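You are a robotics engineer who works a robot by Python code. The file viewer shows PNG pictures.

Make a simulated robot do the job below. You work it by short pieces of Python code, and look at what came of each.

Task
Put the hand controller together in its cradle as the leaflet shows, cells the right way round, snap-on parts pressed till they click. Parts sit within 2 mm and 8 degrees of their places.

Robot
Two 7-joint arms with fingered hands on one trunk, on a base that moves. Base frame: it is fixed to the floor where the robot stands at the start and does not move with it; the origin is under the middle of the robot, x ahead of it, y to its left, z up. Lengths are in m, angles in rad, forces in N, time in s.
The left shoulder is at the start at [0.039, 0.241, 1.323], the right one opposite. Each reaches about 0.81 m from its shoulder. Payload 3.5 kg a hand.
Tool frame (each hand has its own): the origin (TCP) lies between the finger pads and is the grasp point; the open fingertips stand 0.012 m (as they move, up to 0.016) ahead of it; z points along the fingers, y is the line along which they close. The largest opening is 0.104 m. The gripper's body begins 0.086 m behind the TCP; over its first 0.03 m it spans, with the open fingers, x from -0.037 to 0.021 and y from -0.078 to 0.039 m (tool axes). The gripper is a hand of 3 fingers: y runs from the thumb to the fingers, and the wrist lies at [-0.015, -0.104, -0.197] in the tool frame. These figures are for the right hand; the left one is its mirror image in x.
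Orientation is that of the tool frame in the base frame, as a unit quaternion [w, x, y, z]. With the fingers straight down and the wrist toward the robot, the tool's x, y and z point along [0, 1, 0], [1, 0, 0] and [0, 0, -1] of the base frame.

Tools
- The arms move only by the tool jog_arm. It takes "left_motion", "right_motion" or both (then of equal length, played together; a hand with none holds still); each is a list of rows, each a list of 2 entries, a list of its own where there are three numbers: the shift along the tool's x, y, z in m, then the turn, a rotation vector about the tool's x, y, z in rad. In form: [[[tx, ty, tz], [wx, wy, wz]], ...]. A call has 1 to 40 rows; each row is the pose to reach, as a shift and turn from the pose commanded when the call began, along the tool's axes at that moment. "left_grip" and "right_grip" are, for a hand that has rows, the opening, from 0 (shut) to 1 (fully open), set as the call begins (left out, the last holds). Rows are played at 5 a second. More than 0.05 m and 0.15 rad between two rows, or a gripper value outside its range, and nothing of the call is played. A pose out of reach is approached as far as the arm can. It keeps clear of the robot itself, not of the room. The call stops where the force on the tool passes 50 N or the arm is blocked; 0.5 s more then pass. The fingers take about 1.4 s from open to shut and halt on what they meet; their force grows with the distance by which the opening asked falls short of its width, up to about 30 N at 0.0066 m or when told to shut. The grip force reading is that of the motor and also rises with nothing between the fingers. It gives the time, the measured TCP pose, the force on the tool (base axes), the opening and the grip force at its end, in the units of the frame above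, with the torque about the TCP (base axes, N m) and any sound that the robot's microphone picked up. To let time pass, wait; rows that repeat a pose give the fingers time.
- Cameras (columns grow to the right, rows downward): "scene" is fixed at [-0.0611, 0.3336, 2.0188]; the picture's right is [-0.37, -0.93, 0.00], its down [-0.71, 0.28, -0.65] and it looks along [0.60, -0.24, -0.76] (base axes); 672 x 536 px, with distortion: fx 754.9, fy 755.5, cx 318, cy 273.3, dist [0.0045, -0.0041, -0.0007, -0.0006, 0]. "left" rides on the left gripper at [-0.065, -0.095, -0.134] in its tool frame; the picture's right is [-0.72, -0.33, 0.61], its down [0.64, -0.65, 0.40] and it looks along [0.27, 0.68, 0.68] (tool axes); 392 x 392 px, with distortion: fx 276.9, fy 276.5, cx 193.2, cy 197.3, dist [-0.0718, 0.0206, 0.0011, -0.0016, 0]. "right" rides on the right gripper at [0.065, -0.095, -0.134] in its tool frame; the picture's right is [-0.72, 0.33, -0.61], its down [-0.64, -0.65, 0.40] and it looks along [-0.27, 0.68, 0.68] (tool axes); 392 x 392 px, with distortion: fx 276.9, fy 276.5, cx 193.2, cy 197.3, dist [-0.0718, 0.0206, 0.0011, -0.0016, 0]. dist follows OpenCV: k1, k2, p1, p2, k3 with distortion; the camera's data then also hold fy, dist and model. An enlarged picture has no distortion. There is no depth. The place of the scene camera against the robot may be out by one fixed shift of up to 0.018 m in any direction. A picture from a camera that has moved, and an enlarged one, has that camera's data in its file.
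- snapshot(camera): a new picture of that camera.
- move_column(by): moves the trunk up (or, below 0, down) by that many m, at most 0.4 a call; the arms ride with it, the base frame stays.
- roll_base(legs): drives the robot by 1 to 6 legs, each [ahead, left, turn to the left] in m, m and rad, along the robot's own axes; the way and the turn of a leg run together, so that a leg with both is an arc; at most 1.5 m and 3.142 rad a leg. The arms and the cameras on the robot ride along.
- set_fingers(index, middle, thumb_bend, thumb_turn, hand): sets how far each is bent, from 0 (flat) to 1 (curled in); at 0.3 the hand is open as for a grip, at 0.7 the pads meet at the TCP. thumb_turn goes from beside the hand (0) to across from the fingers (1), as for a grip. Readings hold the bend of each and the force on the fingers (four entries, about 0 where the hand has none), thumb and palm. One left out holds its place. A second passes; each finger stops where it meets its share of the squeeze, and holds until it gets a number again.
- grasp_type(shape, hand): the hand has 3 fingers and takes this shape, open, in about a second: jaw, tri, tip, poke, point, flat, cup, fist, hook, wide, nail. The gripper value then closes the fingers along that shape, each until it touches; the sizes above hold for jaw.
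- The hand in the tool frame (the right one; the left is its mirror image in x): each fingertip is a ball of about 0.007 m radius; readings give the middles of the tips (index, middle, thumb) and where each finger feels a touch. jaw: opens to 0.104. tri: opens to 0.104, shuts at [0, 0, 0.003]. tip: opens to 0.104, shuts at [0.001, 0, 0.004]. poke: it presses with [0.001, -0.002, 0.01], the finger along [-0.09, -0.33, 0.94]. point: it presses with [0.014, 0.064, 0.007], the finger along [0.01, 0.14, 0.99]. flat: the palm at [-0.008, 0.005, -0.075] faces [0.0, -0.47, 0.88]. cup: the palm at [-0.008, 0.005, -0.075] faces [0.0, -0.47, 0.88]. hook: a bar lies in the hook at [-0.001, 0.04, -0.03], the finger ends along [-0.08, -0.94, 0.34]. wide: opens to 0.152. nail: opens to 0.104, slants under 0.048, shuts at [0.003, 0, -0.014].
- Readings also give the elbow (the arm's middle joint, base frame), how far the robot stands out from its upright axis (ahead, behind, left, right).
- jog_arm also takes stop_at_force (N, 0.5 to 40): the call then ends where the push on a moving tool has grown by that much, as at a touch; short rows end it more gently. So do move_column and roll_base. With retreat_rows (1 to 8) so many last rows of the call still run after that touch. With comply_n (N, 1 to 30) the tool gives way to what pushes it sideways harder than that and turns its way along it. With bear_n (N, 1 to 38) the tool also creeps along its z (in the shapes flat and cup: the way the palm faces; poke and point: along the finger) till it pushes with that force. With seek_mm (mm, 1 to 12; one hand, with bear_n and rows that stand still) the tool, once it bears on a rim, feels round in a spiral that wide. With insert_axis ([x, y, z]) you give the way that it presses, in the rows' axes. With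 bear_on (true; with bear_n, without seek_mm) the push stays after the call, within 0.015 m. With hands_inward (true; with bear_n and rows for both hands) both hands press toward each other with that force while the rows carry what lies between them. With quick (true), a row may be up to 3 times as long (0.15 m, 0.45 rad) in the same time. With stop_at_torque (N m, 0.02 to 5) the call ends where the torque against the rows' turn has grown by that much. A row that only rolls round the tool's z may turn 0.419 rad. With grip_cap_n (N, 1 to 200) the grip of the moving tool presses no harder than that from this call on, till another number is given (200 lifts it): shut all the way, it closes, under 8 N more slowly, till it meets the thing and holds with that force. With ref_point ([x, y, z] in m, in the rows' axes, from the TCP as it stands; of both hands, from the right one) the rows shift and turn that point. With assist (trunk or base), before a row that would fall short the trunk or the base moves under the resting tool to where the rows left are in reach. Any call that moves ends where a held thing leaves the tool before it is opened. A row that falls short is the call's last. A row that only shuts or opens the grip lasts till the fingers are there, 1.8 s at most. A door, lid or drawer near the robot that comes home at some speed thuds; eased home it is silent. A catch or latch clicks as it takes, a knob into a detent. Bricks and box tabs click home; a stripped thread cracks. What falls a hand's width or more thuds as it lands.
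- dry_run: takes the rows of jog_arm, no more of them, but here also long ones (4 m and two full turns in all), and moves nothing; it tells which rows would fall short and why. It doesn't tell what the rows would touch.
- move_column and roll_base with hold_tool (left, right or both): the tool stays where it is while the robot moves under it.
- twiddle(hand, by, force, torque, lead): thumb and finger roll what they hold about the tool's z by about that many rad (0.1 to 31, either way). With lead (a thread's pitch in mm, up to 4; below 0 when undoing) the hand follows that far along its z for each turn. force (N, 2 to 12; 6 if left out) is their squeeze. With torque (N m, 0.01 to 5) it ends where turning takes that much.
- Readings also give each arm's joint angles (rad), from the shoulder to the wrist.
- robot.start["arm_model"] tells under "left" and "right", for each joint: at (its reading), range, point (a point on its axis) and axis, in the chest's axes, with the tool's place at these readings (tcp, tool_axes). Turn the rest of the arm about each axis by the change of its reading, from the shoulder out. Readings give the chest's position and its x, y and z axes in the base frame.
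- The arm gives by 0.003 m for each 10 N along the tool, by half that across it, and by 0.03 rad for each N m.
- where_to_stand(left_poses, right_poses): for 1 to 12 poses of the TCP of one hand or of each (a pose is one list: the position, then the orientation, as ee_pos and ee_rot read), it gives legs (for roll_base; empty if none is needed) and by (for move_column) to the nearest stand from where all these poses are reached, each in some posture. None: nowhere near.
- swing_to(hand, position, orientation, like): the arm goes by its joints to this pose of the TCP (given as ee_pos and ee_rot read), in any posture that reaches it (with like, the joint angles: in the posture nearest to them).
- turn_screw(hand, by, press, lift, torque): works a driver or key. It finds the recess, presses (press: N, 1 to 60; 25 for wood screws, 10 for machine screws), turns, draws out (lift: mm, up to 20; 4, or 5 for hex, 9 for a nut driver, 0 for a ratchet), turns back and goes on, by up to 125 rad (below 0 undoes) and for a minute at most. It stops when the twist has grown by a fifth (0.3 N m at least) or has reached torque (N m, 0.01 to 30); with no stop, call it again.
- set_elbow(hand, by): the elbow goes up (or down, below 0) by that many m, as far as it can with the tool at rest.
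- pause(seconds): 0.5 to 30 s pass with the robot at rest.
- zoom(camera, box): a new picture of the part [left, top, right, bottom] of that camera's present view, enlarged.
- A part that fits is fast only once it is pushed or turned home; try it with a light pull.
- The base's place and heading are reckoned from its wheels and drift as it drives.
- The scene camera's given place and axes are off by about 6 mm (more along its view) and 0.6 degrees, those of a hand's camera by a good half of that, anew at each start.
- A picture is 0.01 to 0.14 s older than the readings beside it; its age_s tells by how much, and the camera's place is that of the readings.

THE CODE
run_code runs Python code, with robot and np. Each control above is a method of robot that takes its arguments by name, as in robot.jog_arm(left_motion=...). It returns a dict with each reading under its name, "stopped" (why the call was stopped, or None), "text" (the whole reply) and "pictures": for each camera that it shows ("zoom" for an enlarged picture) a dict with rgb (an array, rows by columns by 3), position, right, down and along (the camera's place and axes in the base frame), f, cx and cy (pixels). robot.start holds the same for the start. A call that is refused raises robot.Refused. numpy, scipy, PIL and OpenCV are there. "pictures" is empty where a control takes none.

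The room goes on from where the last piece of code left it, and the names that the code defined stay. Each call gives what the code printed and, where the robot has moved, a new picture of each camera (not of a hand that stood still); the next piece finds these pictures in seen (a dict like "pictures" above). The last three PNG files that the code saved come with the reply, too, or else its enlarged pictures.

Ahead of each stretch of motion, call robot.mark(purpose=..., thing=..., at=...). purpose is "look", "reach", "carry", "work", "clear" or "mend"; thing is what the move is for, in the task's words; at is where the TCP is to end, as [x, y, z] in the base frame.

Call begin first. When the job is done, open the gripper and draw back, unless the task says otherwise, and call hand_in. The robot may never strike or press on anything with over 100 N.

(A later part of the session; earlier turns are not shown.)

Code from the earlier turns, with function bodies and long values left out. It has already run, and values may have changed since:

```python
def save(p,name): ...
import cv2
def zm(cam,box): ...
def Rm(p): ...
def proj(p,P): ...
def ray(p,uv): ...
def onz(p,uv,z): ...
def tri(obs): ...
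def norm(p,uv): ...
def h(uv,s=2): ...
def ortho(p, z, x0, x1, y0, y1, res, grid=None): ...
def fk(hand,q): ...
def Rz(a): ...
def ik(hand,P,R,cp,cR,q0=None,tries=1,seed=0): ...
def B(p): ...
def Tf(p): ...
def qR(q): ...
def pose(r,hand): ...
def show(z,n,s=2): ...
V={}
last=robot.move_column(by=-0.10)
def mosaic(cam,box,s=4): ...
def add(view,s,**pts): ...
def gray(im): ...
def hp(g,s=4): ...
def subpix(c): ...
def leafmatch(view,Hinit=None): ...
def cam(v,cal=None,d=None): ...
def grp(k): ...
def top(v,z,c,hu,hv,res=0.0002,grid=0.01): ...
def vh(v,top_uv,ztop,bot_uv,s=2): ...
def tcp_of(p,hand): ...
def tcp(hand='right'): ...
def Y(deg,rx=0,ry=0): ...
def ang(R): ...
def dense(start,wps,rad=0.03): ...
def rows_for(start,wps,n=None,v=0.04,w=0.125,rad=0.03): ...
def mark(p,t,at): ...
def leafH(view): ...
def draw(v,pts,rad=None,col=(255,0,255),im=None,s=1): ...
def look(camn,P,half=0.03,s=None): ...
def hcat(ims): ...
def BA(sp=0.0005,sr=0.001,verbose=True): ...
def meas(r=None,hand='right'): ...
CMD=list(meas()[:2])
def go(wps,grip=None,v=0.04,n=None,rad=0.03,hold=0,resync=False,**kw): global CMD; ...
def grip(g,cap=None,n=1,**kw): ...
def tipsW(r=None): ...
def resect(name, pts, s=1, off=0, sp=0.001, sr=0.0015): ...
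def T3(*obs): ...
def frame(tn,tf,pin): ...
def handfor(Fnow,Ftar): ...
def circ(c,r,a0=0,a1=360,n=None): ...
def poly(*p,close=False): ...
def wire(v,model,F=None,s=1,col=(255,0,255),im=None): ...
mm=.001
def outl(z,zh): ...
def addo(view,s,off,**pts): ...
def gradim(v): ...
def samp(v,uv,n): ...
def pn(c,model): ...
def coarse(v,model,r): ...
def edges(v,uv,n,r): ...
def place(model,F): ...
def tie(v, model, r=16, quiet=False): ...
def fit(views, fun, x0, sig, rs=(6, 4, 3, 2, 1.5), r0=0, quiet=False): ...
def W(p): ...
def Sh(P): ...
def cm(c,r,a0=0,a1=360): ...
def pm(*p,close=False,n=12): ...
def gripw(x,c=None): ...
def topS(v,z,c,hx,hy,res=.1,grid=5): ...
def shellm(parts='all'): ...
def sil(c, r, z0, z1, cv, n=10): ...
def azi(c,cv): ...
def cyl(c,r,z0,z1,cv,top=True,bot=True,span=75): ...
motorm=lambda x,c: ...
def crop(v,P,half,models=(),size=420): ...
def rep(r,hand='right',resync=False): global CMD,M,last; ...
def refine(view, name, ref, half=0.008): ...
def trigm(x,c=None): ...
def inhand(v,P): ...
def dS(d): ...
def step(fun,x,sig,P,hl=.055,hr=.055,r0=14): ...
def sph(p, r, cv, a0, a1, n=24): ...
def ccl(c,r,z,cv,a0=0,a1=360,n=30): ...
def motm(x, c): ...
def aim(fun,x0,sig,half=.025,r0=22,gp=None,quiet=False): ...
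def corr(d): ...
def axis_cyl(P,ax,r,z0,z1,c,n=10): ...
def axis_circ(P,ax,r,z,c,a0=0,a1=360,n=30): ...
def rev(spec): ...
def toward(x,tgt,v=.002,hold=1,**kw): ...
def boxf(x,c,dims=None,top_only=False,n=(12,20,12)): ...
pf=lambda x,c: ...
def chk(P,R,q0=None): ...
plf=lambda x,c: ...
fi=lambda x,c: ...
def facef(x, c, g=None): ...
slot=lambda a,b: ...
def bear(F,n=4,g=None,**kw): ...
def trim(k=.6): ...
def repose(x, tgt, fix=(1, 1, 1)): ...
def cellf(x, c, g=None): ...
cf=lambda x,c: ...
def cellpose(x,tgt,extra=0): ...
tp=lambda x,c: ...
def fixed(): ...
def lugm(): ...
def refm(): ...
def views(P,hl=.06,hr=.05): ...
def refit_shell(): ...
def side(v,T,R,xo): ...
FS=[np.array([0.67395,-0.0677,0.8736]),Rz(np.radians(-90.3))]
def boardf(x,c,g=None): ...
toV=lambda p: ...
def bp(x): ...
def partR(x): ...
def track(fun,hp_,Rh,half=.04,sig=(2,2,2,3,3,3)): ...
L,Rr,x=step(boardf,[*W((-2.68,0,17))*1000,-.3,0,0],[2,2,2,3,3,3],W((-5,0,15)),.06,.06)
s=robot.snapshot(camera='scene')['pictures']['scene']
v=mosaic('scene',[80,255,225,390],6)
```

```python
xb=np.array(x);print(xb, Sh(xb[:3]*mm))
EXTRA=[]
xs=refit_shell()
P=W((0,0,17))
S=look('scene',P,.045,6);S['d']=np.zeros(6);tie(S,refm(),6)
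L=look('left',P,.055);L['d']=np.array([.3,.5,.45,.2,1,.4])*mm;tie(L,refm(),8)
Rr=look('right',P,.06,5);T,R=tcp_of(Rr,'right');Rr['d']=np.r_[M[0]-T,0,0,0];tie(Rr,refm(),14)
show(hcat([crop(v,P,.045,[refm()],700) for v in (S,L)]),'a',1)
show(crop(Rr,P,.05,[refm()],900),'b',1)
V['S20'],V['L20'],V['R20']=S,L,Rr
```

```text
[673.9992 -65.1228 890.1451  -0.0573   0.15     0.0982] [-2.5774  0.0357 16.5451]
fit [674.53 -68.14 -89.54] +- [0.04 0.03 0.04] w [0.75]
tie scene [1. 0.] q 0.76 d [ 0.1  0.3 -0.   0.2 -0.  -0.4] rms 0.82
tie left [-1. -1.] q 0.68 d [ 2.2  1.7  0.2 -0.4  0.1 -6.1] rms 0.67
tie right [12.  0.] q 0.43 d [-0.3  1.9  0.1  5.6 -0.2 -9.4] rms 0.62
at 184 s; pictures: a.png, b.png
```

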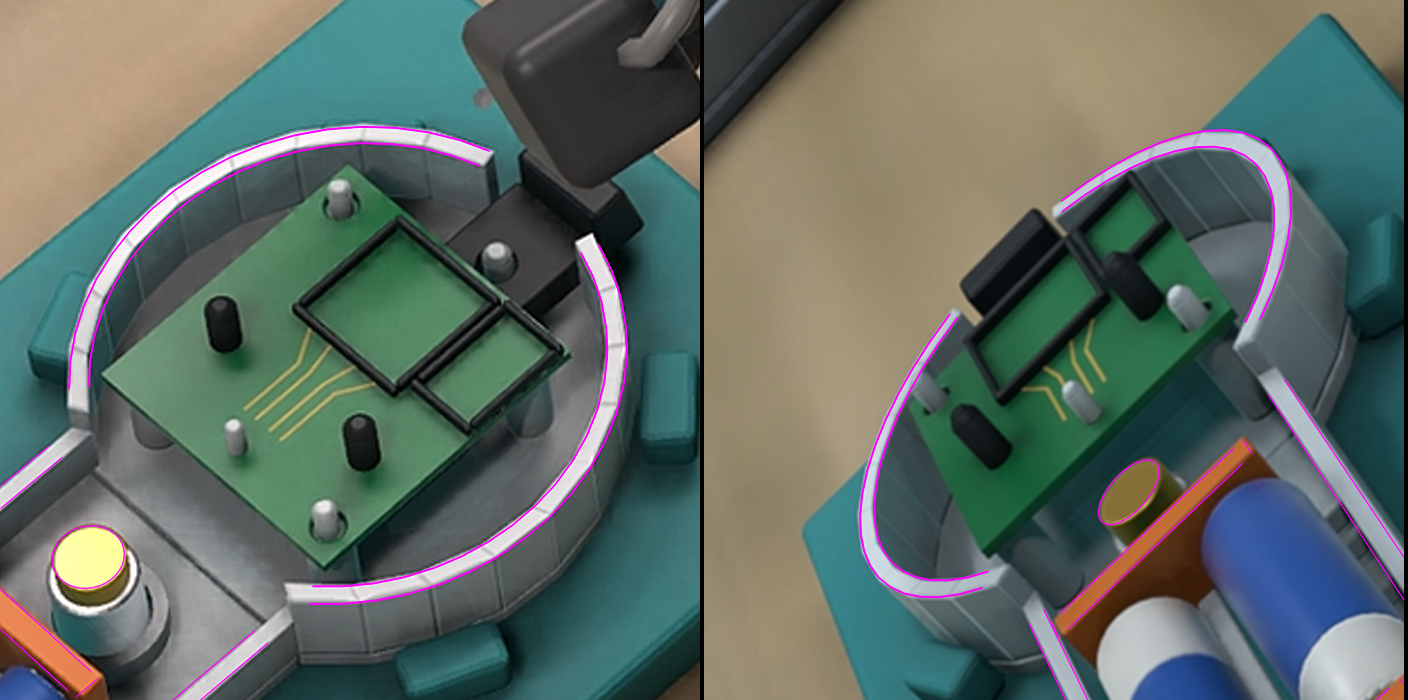

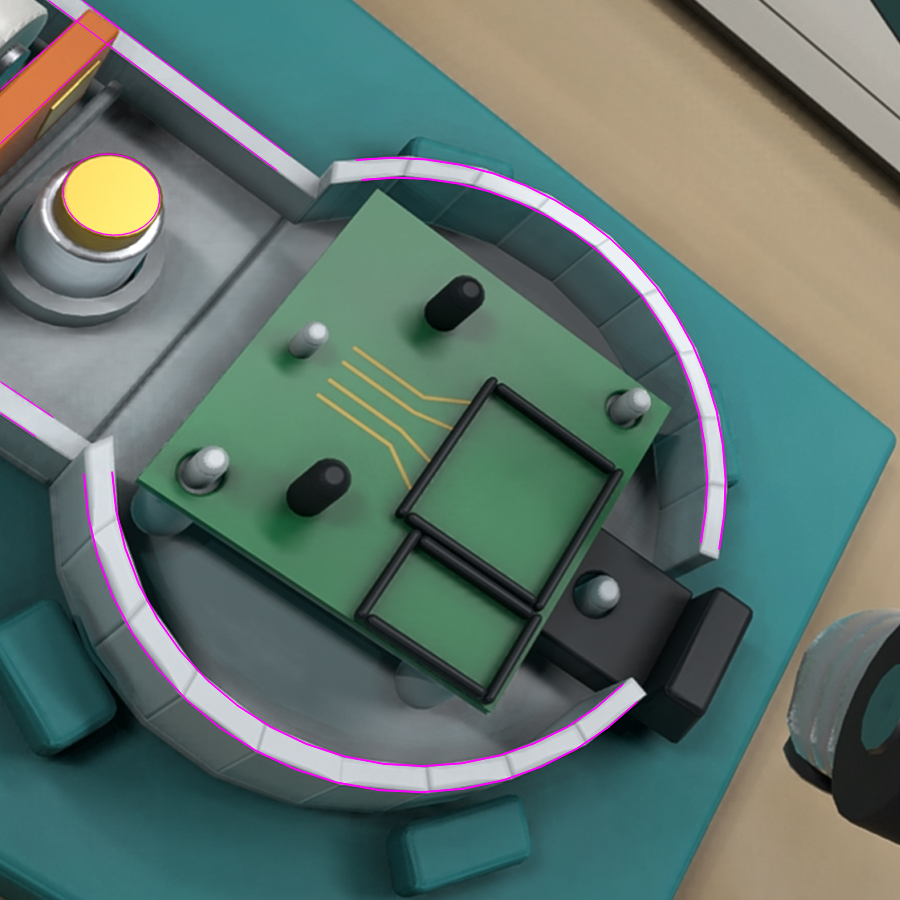

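```python
FS=[np.r_[xs[:2]*mm,FS[0][2]],Rz(np.radians(xs[2]))]
S['d']=np.zeros(6);tie(S,refm(),6)
L['d']=np.array([.3,.5,.45,.2,1,.4])*mm;tie(L,refm(),8)
Rr['d']=np.r_[M[0]-T,0,0,0];tie(Rr,refm(),14)
xb=fit([S,L,Rr],lambda x,c:boardf(x,c),xb,[1,1,1,1,1,1],r0=5);print(Sh(xb[:3]*mm))
def postS(r,hh,rt):
    def f(x,c):
        P=W((x[0],x[1],16.55));ax=np.array([0,0,1.])
        return [axis_circ(P,ax,r,0,c,-80,80,14)]+axis_cyl(P,ax,r,0,x[2]-1.5,c)+[axis_circ(P,ax,rt,x[2],c,100,260,14)]
    return f
for p,r,hh,rt in [((-9.6,13),2.1,8,1.2),((-9.6,-13),2.1,8,1.2),((-19.3,0),1.3,5.5,.7)]:
    f=postS(r,hh,rt);xx=fit([S,L,Rr],f,[*p,hh],[1,1,1],r0=5)
show(hcat([topS(v,18.2,(0,0),26,25,res=.08) for v in (S,Rr)]),'a',1)
show(hcat([topS(v,16.55,(0,0),26,25,res=.08) for v in (S,Rr)]),'b',1)
```

```text
tie scene [0. 0.] q 0.79 d [ 0.3 -0.1 -0.2 -0.   0.  -0. ] rms 0.38
tie left [ 1. -1.] q 0.79 d [ 0.9  1.1  0.1 -0.9  1.4 -0.9] rms 0.47
tie right [10.  0.] q 0.59 d [-0.1  1.7  0.3  1.5  0.3 -1.2] rms 0.54
fit [674.34 -65.43 890.26   0.4    0.22  -0.02] +- [0.03 0.02 0.04 0.06 0.12 0.12] w [0.56, 0.57, 0.55]
[-2.7163 -0.164  16.6554]
fit [-9.66 12.9   8.53] +- [0.04 0.05 0.12] w [0.81, 0.58, 0.75]
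fit [ -9.65 -13.23   8.19] +- [0.04 0.05 0.14] w [0.52, 0.58, 0.69]
fit [-19.58  -0.04   5.55] +- [0.05 0.05 0.11] w [0.55, 0.6, 0.55]
at 184 s; pictures: a.png, b.png
```

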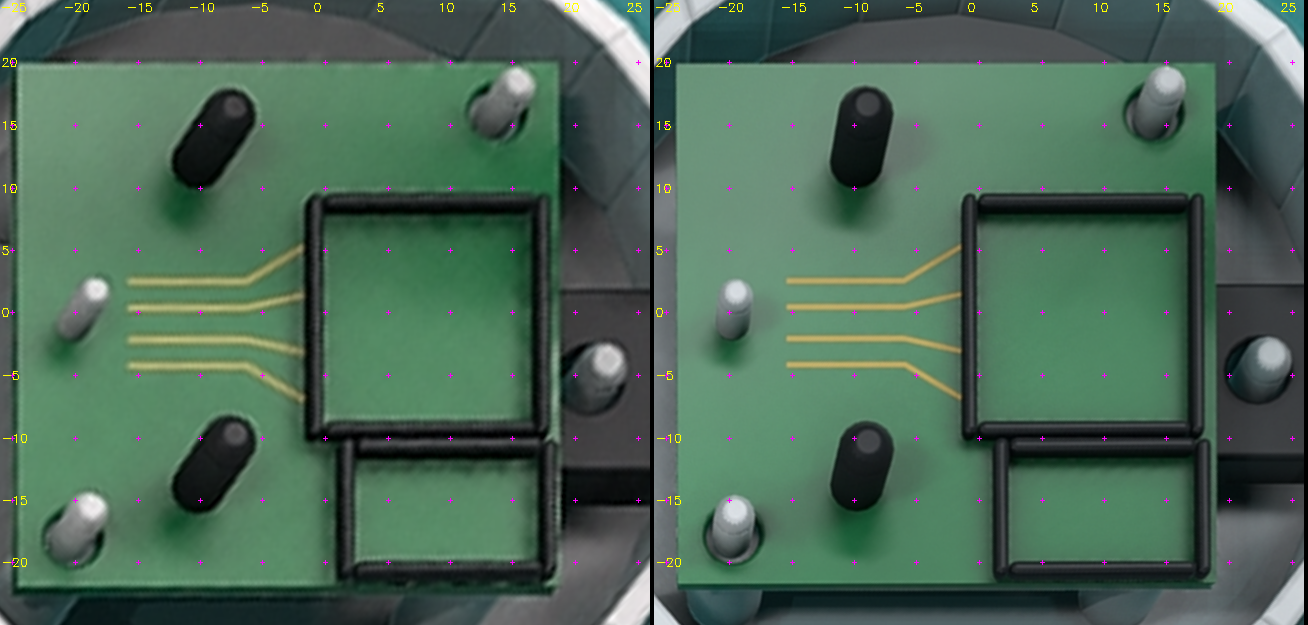

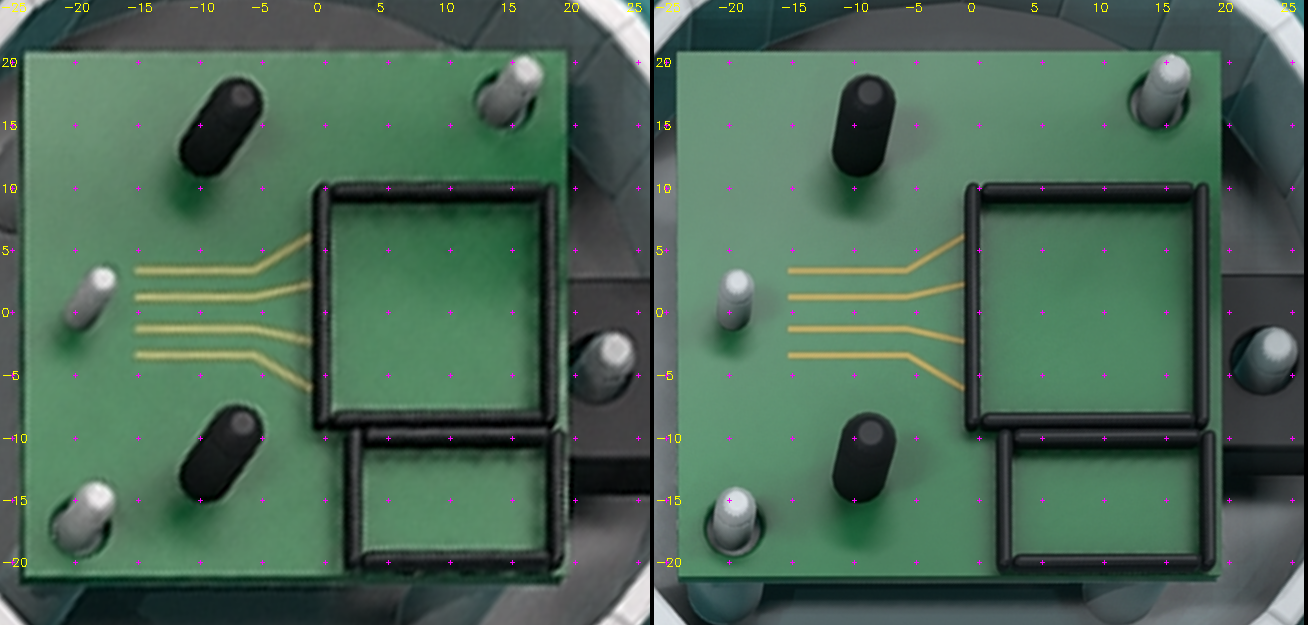

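```python
EXTRA=[np.array(l) for l in boardf(xb,None)][:4]
print(len(boardf(xb,None)),[len(l) for l in boardf(xb,None)])
vB=V['B'];cB=cam(vB);ZF=.8653
for nm,uv in [('purple bottom near',(762,598)),('stick bottom near',(686,393))]:
    print(nm,onz(cB,h(uv,1.5),ZF)*1000)
Pp=onz(cB,h((767,552),1.5),ZF+.008);Ps=onz(cB,h((684,341),1.5),ZF+.008);print(Pp,Ps)
xp=fit([vB],lambda x,c:boxf(x,c),[*(Pp[:2]*1000),865.3,0,0,0,14,8,8],[3,3,.01,5,.01,.01,1,1,1],r0=8)
xst=fit([vB],lambda x,c:boxf(x,c),[*(Ps[:2]*1000),865.3,0,0,0,16,16,8],[3,3,.01,5,.01,.01,1,1,1],r0=8)
xp2=fit([V['R17']],lambda x,c:boxf(x,c),xp,[3,3,.01,5,.01,.01,1,1,1],r0=30)
show(hcat([crop(vB,xp[:3]*mm+[0,0,.004],.015,[lambda c:boxf(xp,c)]),crop(vB,xst[:3]*mm+[0,0,.008],.018,[lambda c:boxf(xst,c)]),crop(V['R17'],xp2[:3]*mm+[0,0,.004],.015,[lambda c:boxf(xp2,c)])]),'a',1)
```

```text
8 [36, 36, 36, 36, 36, 36, 36, 36]
purple bottom near [ 650.709  -567.3153  865.3   ]
stick bottom near [ 704.2098 -606.4237  865.3   ]
[ 0.6547 -0.573   0.8733] [ 0.7108 -0.6128  0.8733]
fit [ 654.72 -573.41  865.3    -0.34   -0.     -0.     13.83    7.13    8.89] +- [0.12 0.16 0.01 0.89 0.01 0.01 0.19 0.16 0.23] w [0.84]
fit [ 711.41 -612.64  865.3     1.29    0.      0.     15.77   15.45    8.76] +- [0.17 0.21 0.01 0.8  0.01 0.01 0.22 0.19 0.27] w [0.63]
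fit [ 653.49 -576.14  865.3     0.77   -0.      0.     13.72    7.26    8.93] +- [0.1  0.05 0.01 0.54 0.01 0.01 0.06 0.11 0.19] w [0.63]
at 184 s; pictures: a.png
```

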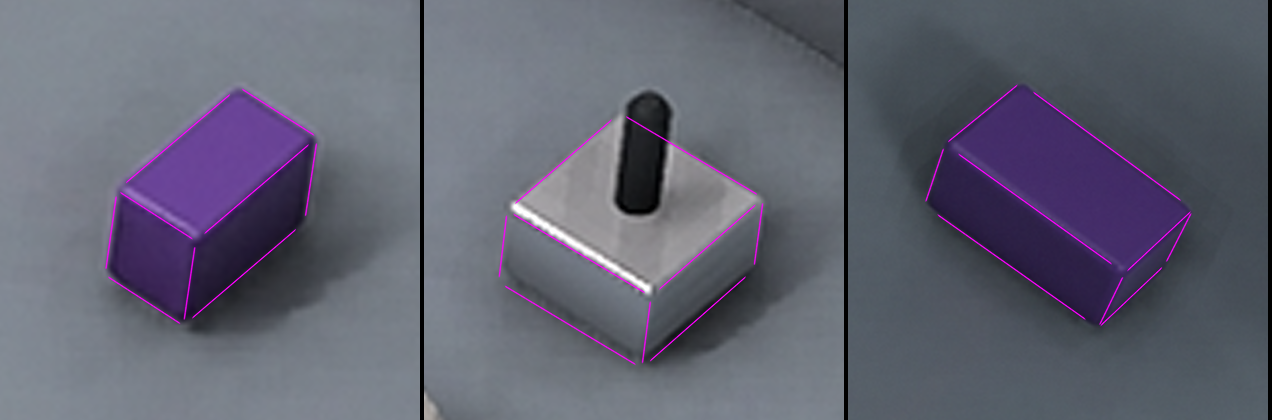

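```python
PP=np.array([.654,-.5755,.8653])
mark('reach','purple block',PP+[0,0,.004])
rep(robot.grasp_type(shape='nail',hand='right'))
CMD[0]=M[0].copy()
go([(np.array([.675,-.16,.947]),Y(0))],grip=.17,n=7,hold=0)
P=M[0]+[0,0,.02]
Lf=look('left',P,.05);Rf=look('right',P,.05,4);Sf=look('scene',P,.05)
show(hcat([crop(Lf,P,.045,[],700),crop(Sf,P,.045,[],700)]),'a',1);show(Rf,'b',1)
```

```text
t 185.1 meas [680.9, -105.7, 946.6] [-0.1, -0.2, 0.2] cmd [679.4, -104.9, 945.1] F [0.8, -0.6, 0.0] open 0.1027 grip 0.0 [0.0, 0.0, 0.0, 0.0, 0.1, 0.1]
   tips [[0.9, 58.0, 3.8], [-9.0, -4.0, -45.4], [0.2, -57.8, 1.6]] touch [] q [1.34, 0.24, -1.49, 1.89, 0.6, -1.73, 1.62]
t 187.0 meas [675.0, -159.3, 946.5] [0.0, -0.1, 0.3] cmd [675.0, -160.0, 947.0] F [-0.5, 0.2, -0.3] open 0.0206 grip 2.0 [0.0, 0.0, 0.0, 0.0, 0.1, 0.0]
   tips [[2.7, 15.9, -14.0], [-9.0, -3.4, -47.7], [1.8, -18.9, -15.5]] touch [] q [1.33, 0.43, -1.49, 2.06, 0.61, -1.72, 1.62]
at 187 s; pictures: scene, right, a.png, b.png
```

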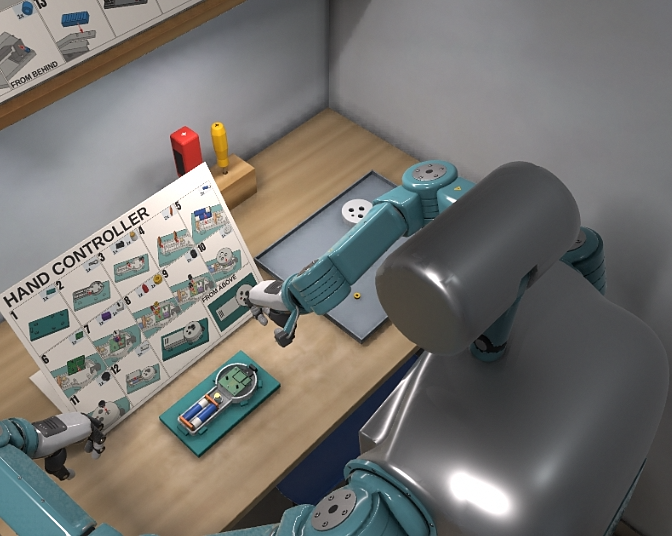

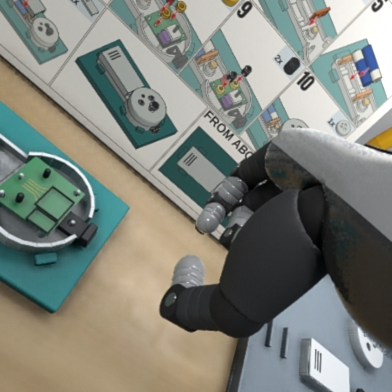

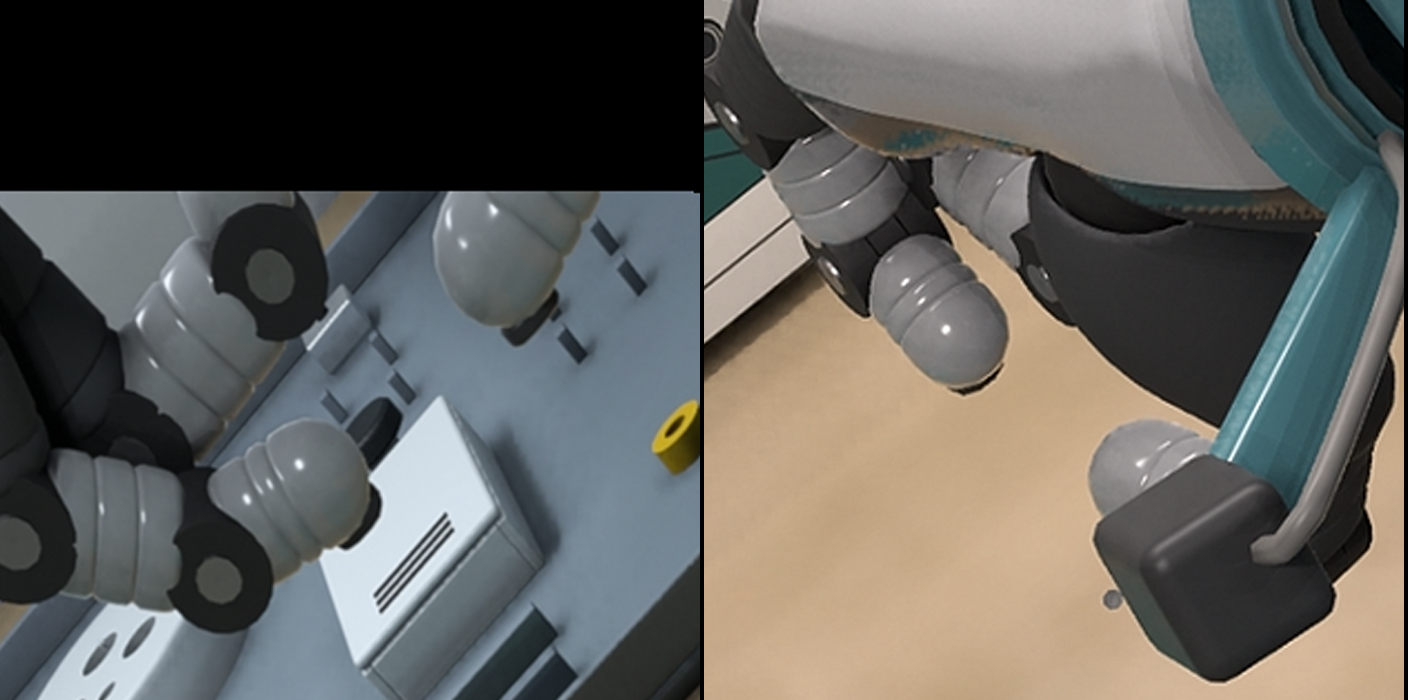

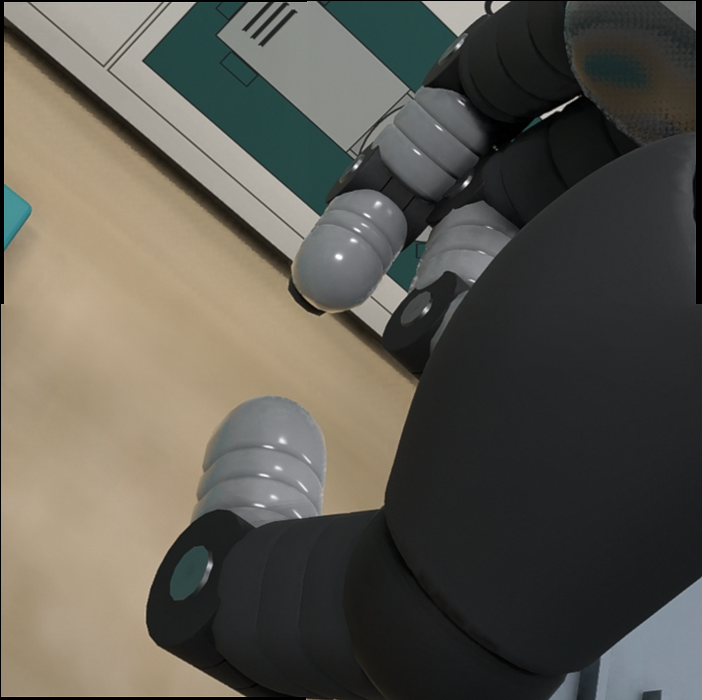

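```python
def sideT(v,x0=0,ys=(-55,55),zs=(-55,10),res=.1):
    yy=np.arange(ys[0],ys[1],res);zz=np.arange(zs[0],zs[1],res);Yg,Zg=np.meshgrid(yy,zz)
    X=np.stack([np.full_like(Yg,x0),Yg,Zg],-1)*mm@M[1].T+M[0]
    uv=proj(cam(v),X).astype(np.float32);im=cv2.remap(v['rgb'],uv[...,0],uv[...,1],cv2.INTER_CUBIC)
    for y in np.arange(np.ceil(ys[0]/5)*5,ys[1],5):
        for z in np.arange(np.ceil(zs[0]/5)*5,zs[1],5):
            cv2.drawMarker(im,(int((y-ys[0])/res),int((z-zs[0])/res)),(255,0,255),cv2.MARKER_CROSS,5,1)
            cv2.putText(im,'%d'%z,(1,int((z-zs[0])/res)+4),0,.4,(255,255,0))
        cv2.putText(im,'%d'%y,(int((y-ys[0])/res)-10,11),0,.4,(255,255,0))
    for t,r in zip(np.array(last['right_fingertips'])[[0,2]]*1000,(6.7,8)):
        cv2.circle(im,(int((t[1]-ys[0])/res),int((t[2]-zs[0])/res)),int(r/res),(0,255,0),1)
    return im
Lf['d']=L['d']
show(sideT(Lf,2.5),'a',1.2)
Sf['d']=S['d'];show(sideT(Sf,2.5),'b',1.2)
```

```text
at 187 s; pictures: a.png, b.png
```

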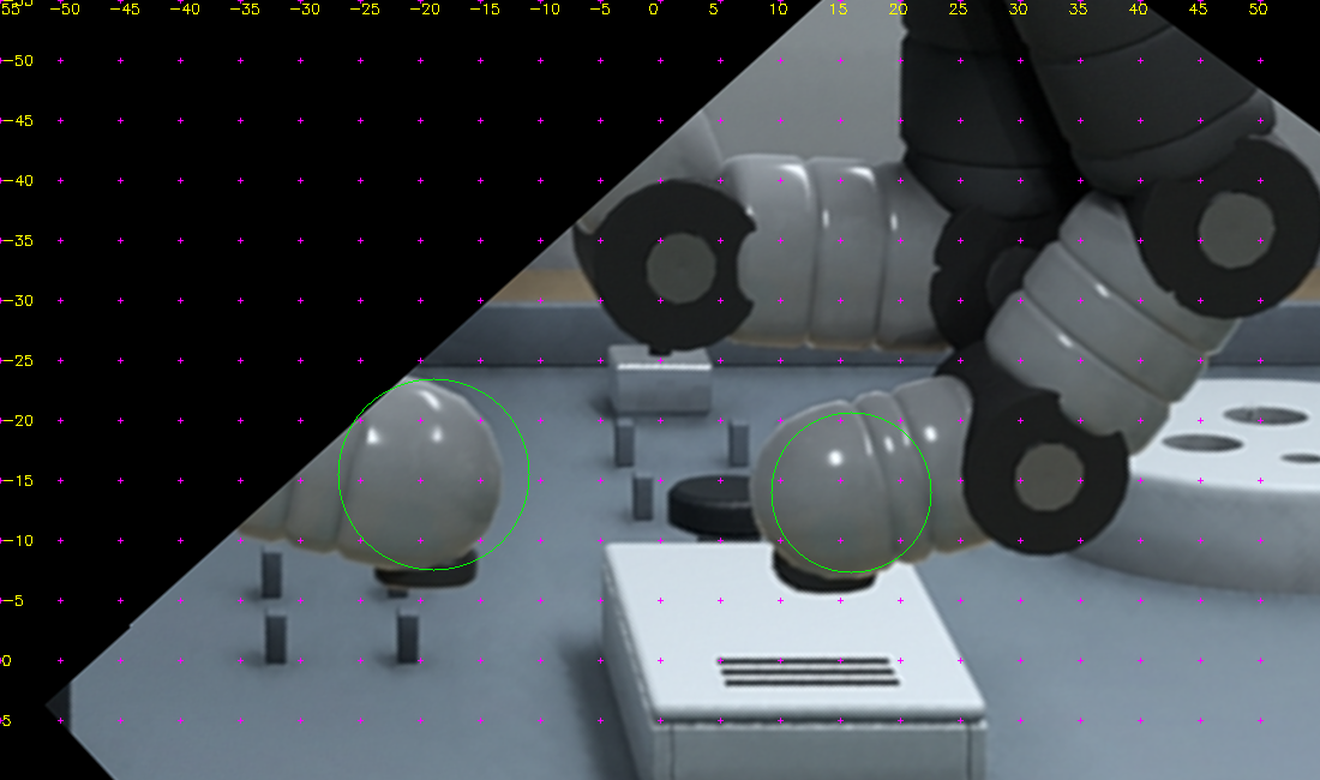

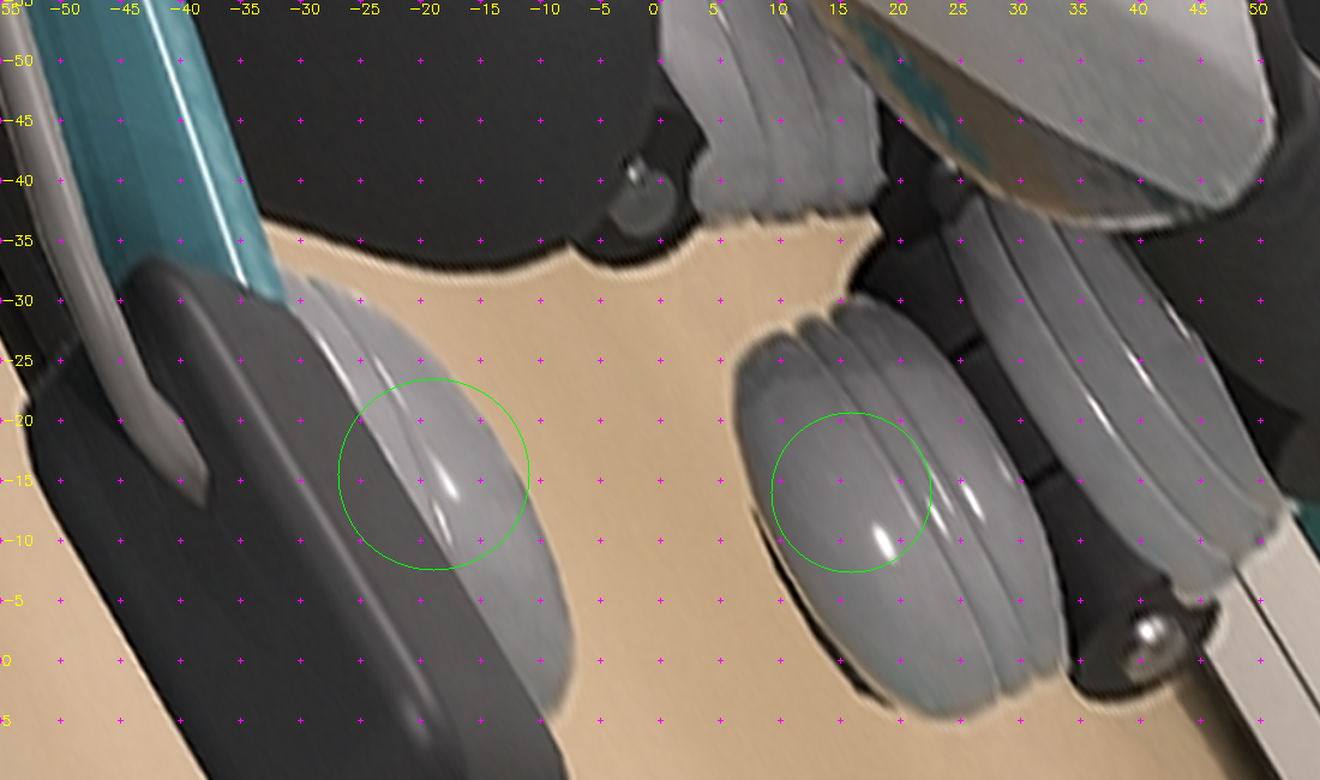

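```python
show(top(V['B'],ZF,(.66,-.56),.09,.11,res=.0002),'a',1)
show(top(V['C'],ZF,(.66,-.42),.09,.11,res=.0002),'b',1)
```

```text
at 187 s; pictures: a.png, b.png
```

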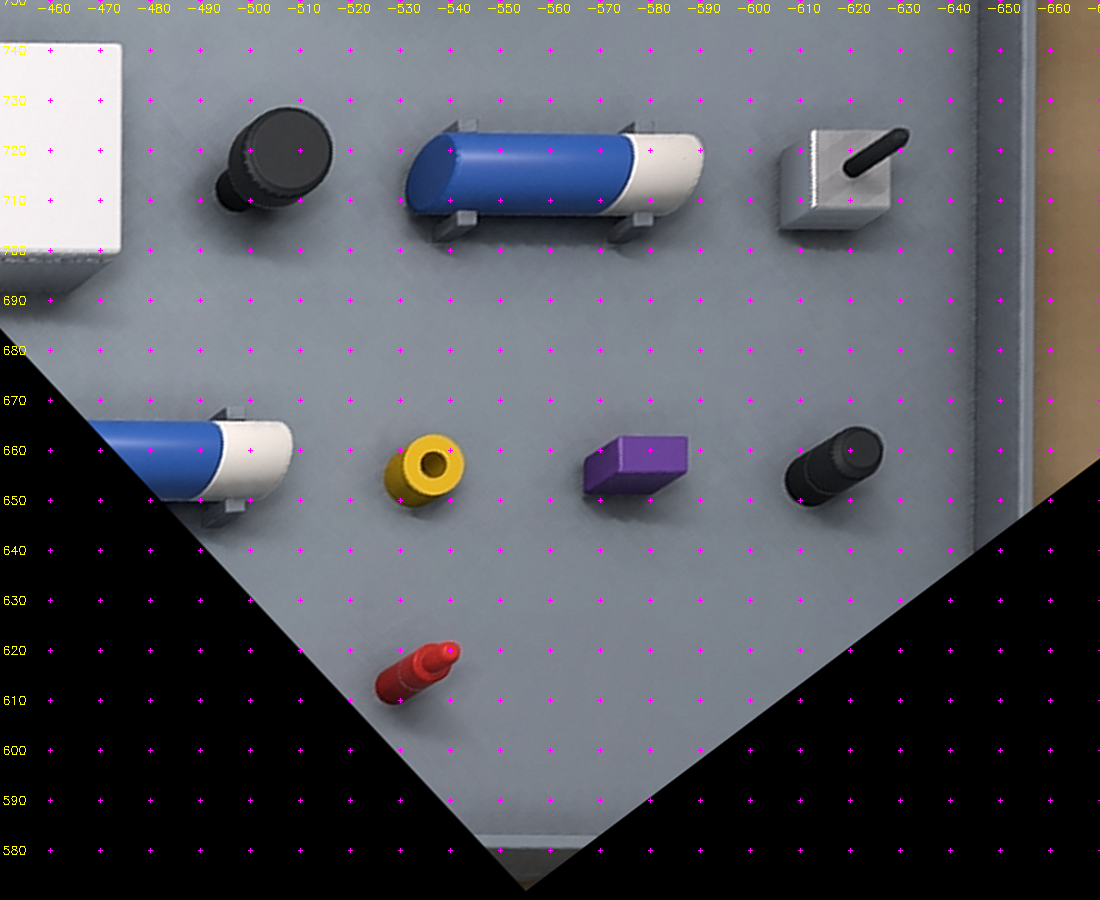

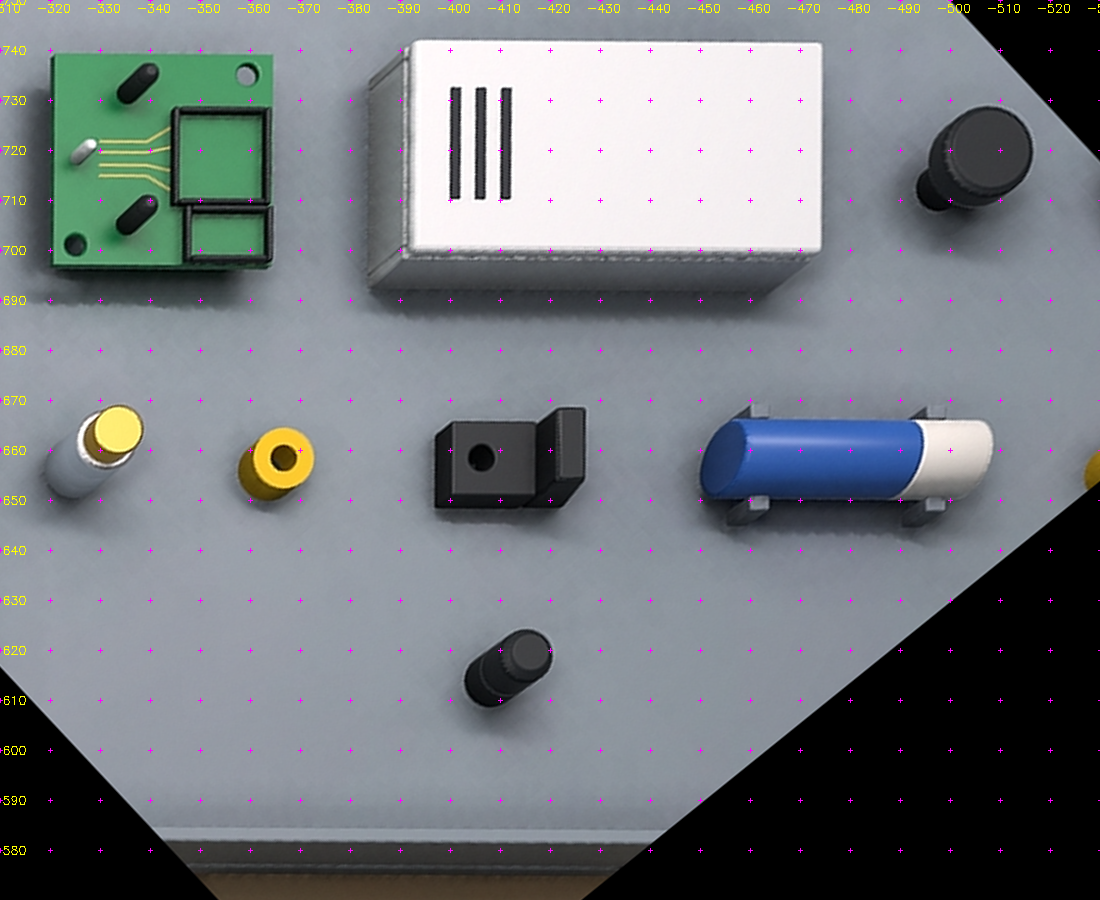

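```python
GN=np.array([.0024,-.0008])
def corrN(d):
    e=d-CMD[1]@np.r_[GN,0];return np.r_[e[:2],0]
Tp=np.r_[(PP-Y(0)@np.r_[GN,0])[:2],.881]
go([(np.array([.657,-.54,.925]),Y(0)),(Tp+[0,0,.012],Y(0)),(Tp,Y(0))],v=.045,rad=.02,hold=1)
purf=lambda x,c:boxf(x,c,(13.8,7.3,8.9))
v,x,d=aim(purf,[654,-575.5,865.3,0,0,0],[3,3,.01,3,.01,.01],half=.035);print(d*1000,corrN(d)*1000)
V['R21']=v
show(crop(v,x[:3]*mm+[0,0,.008],.035,[lambda c:purf(x,c)],800),'a',1)
```

```text
t 190.1 meas [654.2, -576.9, 878.6] [-0.1, -0.1, 0.2] cmd [654.8, -577.9, 881.0] F [-0.0, -0.5, -0.4] open 0.0182 grip 0.1 [0.0, 0.0, 0.0, 0.1, 0.0, 0.0]
   tips [[2.7, 15.9, -14.0], [-9.1, -3.9, -46.8], [2.1, -16.5, -14.8]] touch [] q [1.08, 1.66, -1.54, 2.02, 0.74, -0.53, 0.96]
fit [ 656.54 -574.85  865.3     0.16   -0.      0.  ] +- [0.05 0.03 0.01 0.52 0.01 0.01] w [0.46]
[  2.3802   2.0252 -13.29  ] [ 3.1802 -0.3748  0.    ]
at 190 s; pictures: scene, right, a.png
```

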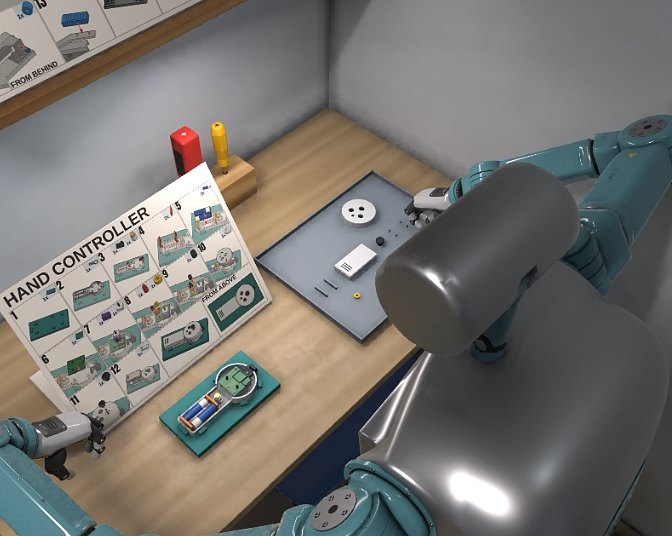

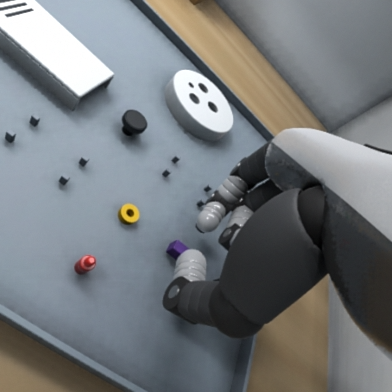

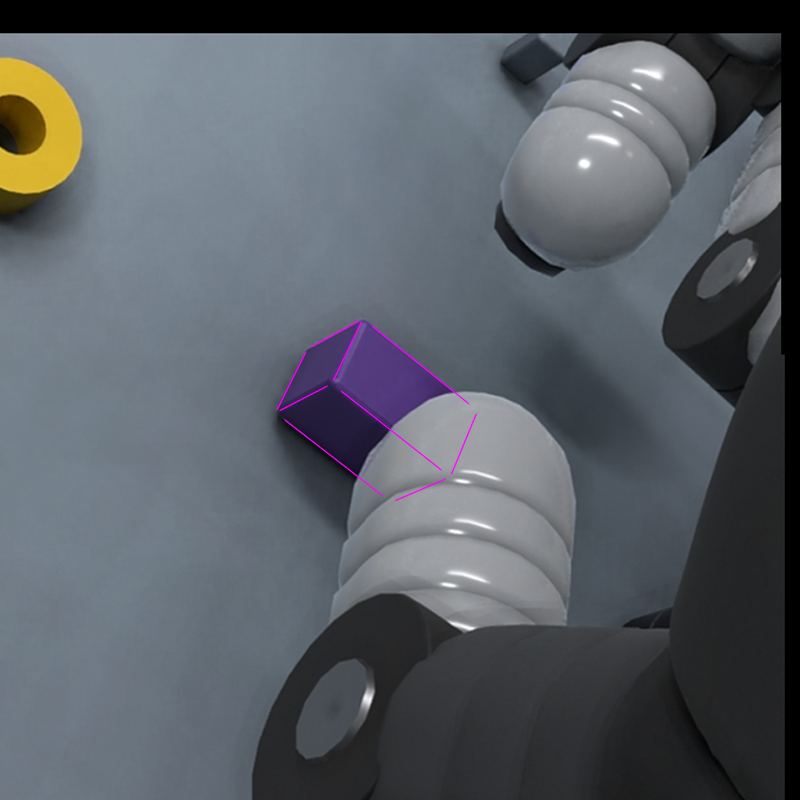

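```python
GN=np.array([.0024,.0002])
trim(.8)
go([(CMD[0]+[.001,.0006,-.008],Y(0)),(np.r_[CMD[0][:2]+[.001,.0006],.8625],Y(0))],v=.008,rad=.003)
bear(3,3)
v,x,d=aim(purf,x,[3,3,.01,3,.01,.01],half=.035,r0=14);print(d*1000,corrN(d)*1000)
show(crop(v,x[:3]*mm+[0,0,.008],.03,[lambda c:purf(x,c)],800),'a',1)
```

```text
t 191.4 meas [654.9, -576.6, 862.7] [-0.1, -0.1, 0.2] cmd [655.3, -576.5, 862.5] F [-0.5, 0.2, -0.1] open 0.0182 grip 0.0 [0.0, 0.0, 0.0, 0.0, 0.0, 0.0]
   tips [[2.7, 15.9, -14.0], [-9.1, -3.9, -46.8], [2.1, -16.5, -14.8]] touch [] q [1.06, 1.63, -1.57, 1.98, 0.67, -0.5, 1.02]
t 192.3 meas [655.7, -576.1, 858.5] [-0.1, -0.1, 0.3] cmd [655.3, -576.5, 862.5] F [0.2, 0.0, 0.3] open 0.0182 grip 0.1 [0.0, 0.1, 0.0, 0.0, 0.1, 0.1]
   tips [[2.7, 15.9, -14.0], [-9.1, -3.9, -46.8], [2.1, -16.5, -14.8]] touch [] q [1.05, 1.62, -1.57, 1.98, 0.65, -0.5, 1.04]
fit [ 657.37 -575.31  865.3     0.5    -0.      0.  ] +- [0.04 0.02 0.01 0.36 0.01 0.01] w [0.63]
[1.7019 0.7574 6.8059] [ 1.5019 -1.6426  0.    ]
at 192 s; pictures: scene, right, a.png
```

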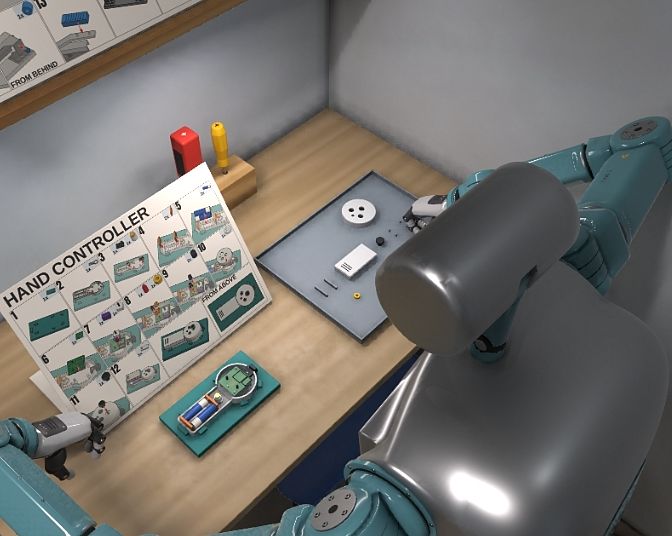

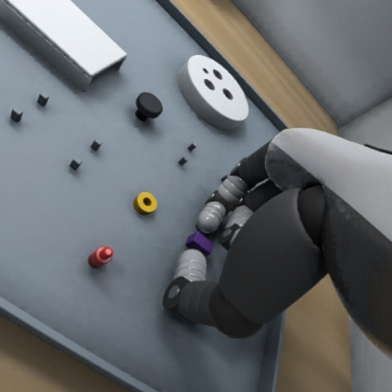

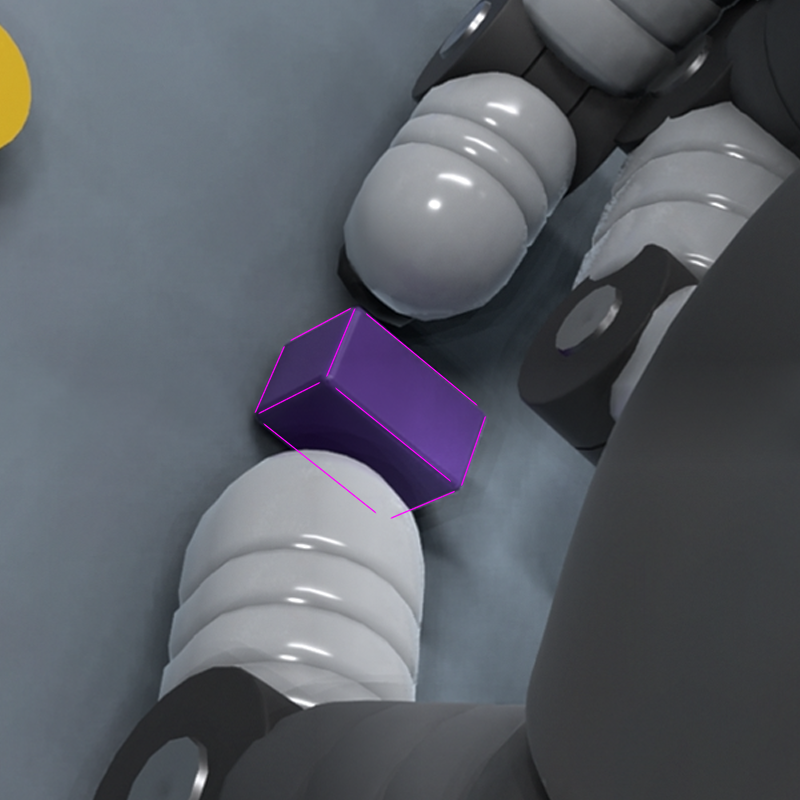

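```python
def balls(c,r=(.0067,.008)):
    o=[]
    for t,rr in zip(tipsW()[[0,2]],r):
        w=t-c['position'];w/=np.linalg.norm(w);a=np.cross(w,[0,0,1]);a/=np.linalg.norm(a);b=np.cross(w,a);th=np.linspace(0,2*np.pi,50)
        o.append(t+rr*(np.cos(th)[:,None]*a+np.sin(th)[:,None]*b))
    return o
show(crop(v,x[:3]*mm+[0,0,.008],.025,[lambda c:purf(x,c),balls],900),'a',1)
x2=fit([v],lambda x,c:boxf(x,c,(13.8,7.3,8.9)),x,[3,3,3,3,.01,.01],rs=(3,2,1.5))
print(last['text'])
```

```text
fit [ 657.34 -575.28  865.34    0.51    0.      0.  ] +- [0.26 0.17 0.32 0.36 0.01 0.01] w [0.63]
t: 192.3
left_ee_pos: [0.5643, 0.4882, 0.9339]
left_ee_rot: [0.0, 0.967, 0.256, 0.002]
left_wrist_force: [0.2, 0.8, -0.7]
left_mean force: [-0.02, -0.07, 0.2]
left_wrist_torque: [-0.03, -0.03, 0.02]
left_opening: 0.0324
left_grasp_force: 0.1
left_shape: jaw
left_bend: [0.58, 0.58, 0.57, 1.0]
left_finger forces: [0.1, 0.0, 0.0, 0.0, 0.0, 0.0]
left_fingertips: [[-0.0063, 0.0219, 0.0044], [0.011, 0.0236, 0.0032], [-0.0003, -0.024, 0.0023]]
left_joint angles: [0.937, 0.569, -0.284, 1.141, 1.295, -1.822, -1.386]
left_elbow: [0.2975, 0.4364, 1.0672]
right_ee_pos: [0.8357, -0.2522, 0.8584]
right_ee_rot: [-0.001, 0.542, 0.84, 0.002]
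right_wrist_force: [-0.2, -0.6, 0.0]
right_mean force: [0.18, 0.13, 0.27]
right_wrist_torque: [-0.01, 0.0, 0.03]
right_opening: 0.0182
right_grasp_force: 0.1
right_shape: nail
right_bend: [0.72, 0.93, 0.5, 1.0]
right_finger forces: [0.0, 0.1, 0.0, 0.0, 0.1, 0.1]
right_fingertips: [[0.0027, 0.0159, -0.014], [-0.0091, -0.0039, -0.0468], [0.0021, -0.0165, -0.0148]]
right_joint angles: [1.054, 1.62, -1.571, 1.976, 0.653, -0.499, 1.04]
right_elbow: [0.5912, -0.4797, 1.218]
right joints allow a turn about the tool's z of: [2.443, 0.0]
trunk travel left (down, up): [-0.32, 0.434]
robot x, y, heading: [0.2611, -0.0408, 0.519]
stands out: [0.582, 0.24, 0.473, 0.602]
chest position: [0.2952, -0.0226, 1.226]
chest axes: [[0.8635, 0.4917, -0.1124], [-0.4948, 0.869, 0.0], [0.0977, 0.0556, 0.9937]]
at 192 s; pictures: a.png
```

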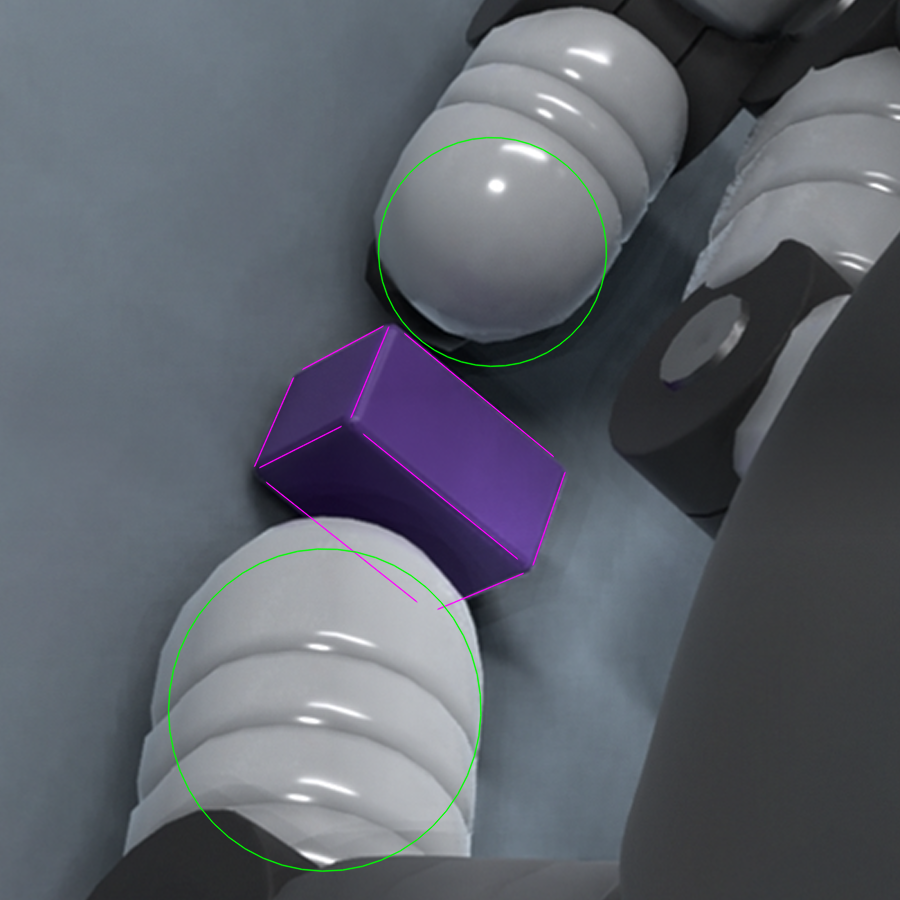

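```python
bear(3,2)
if Tf(last['right_wrist_force'])[2]>1 or Tf(last['right_mean force'])[2]>1:
    bear(3,4,g=0,grip_cap_n=5)
v,x,d=aim(purf,x,[3,3,.5,3,2,2],half=.035,r0=14);print(d*1000,corrN(d)*1000)
show(crop(v,x[:3]*mm+[0,0,.008],.025,[lambda c:purf(x,c),balls],800),'a',1)
```

```text
t 193.1 meas [655.6, -576.5, 857.0] [-0.1, -0.2, 0.2] cmd [655.7, -576.1, 857.6] F [-0.1, -0.3, 1.7] open 0.0183 grip 0.0 [2.9, 0.1, 0.0, 0.0, 1.3, 0.0]
   tips [[2.7, 15.9, -14.0], [-9.1, -3.9, -46.8], [2.1, -16.5, -14.8]] touch [[5.6, 16.3, -7.6], None, [2.4, -16.3, -7.8]] q [1.05, 1.62, -1.57, 1.97, 0.64, -0.5, 1.05]
t 194.4 meas [655.6, -577.0, 857.1] [-0.1, -0.2, 0.2] cmd [655.6, -576.5, 856.1] F [0.8, -0.2, 2.8] open 0.0061 grip 4.9 [5.0, 0.0, 0.0, 0.1, 2.5, 0.1]
   tips [[3.2, 8.0, -14.7], [-8.9, -4.1, -50.1], [1.9, -12.2, -15.8]] touch [[4.9, 7.3, -10.8], None, [2.9, -5.6, -15.4]] q [1.05, 1.62, -1.57, 1.97, 0.65, -0.5, 1.04]
fit [ 655.59 -575.86  865.62    1.44   -1.95   -0.42] +- [0.3  0.17 0.31 0.52 0.98 0.39] w [0.41]
[0.0177 1.117  8.5512] [-0.1823 -1.283   0.    ]
at 194 s; pictures: scene, right, a.png
```

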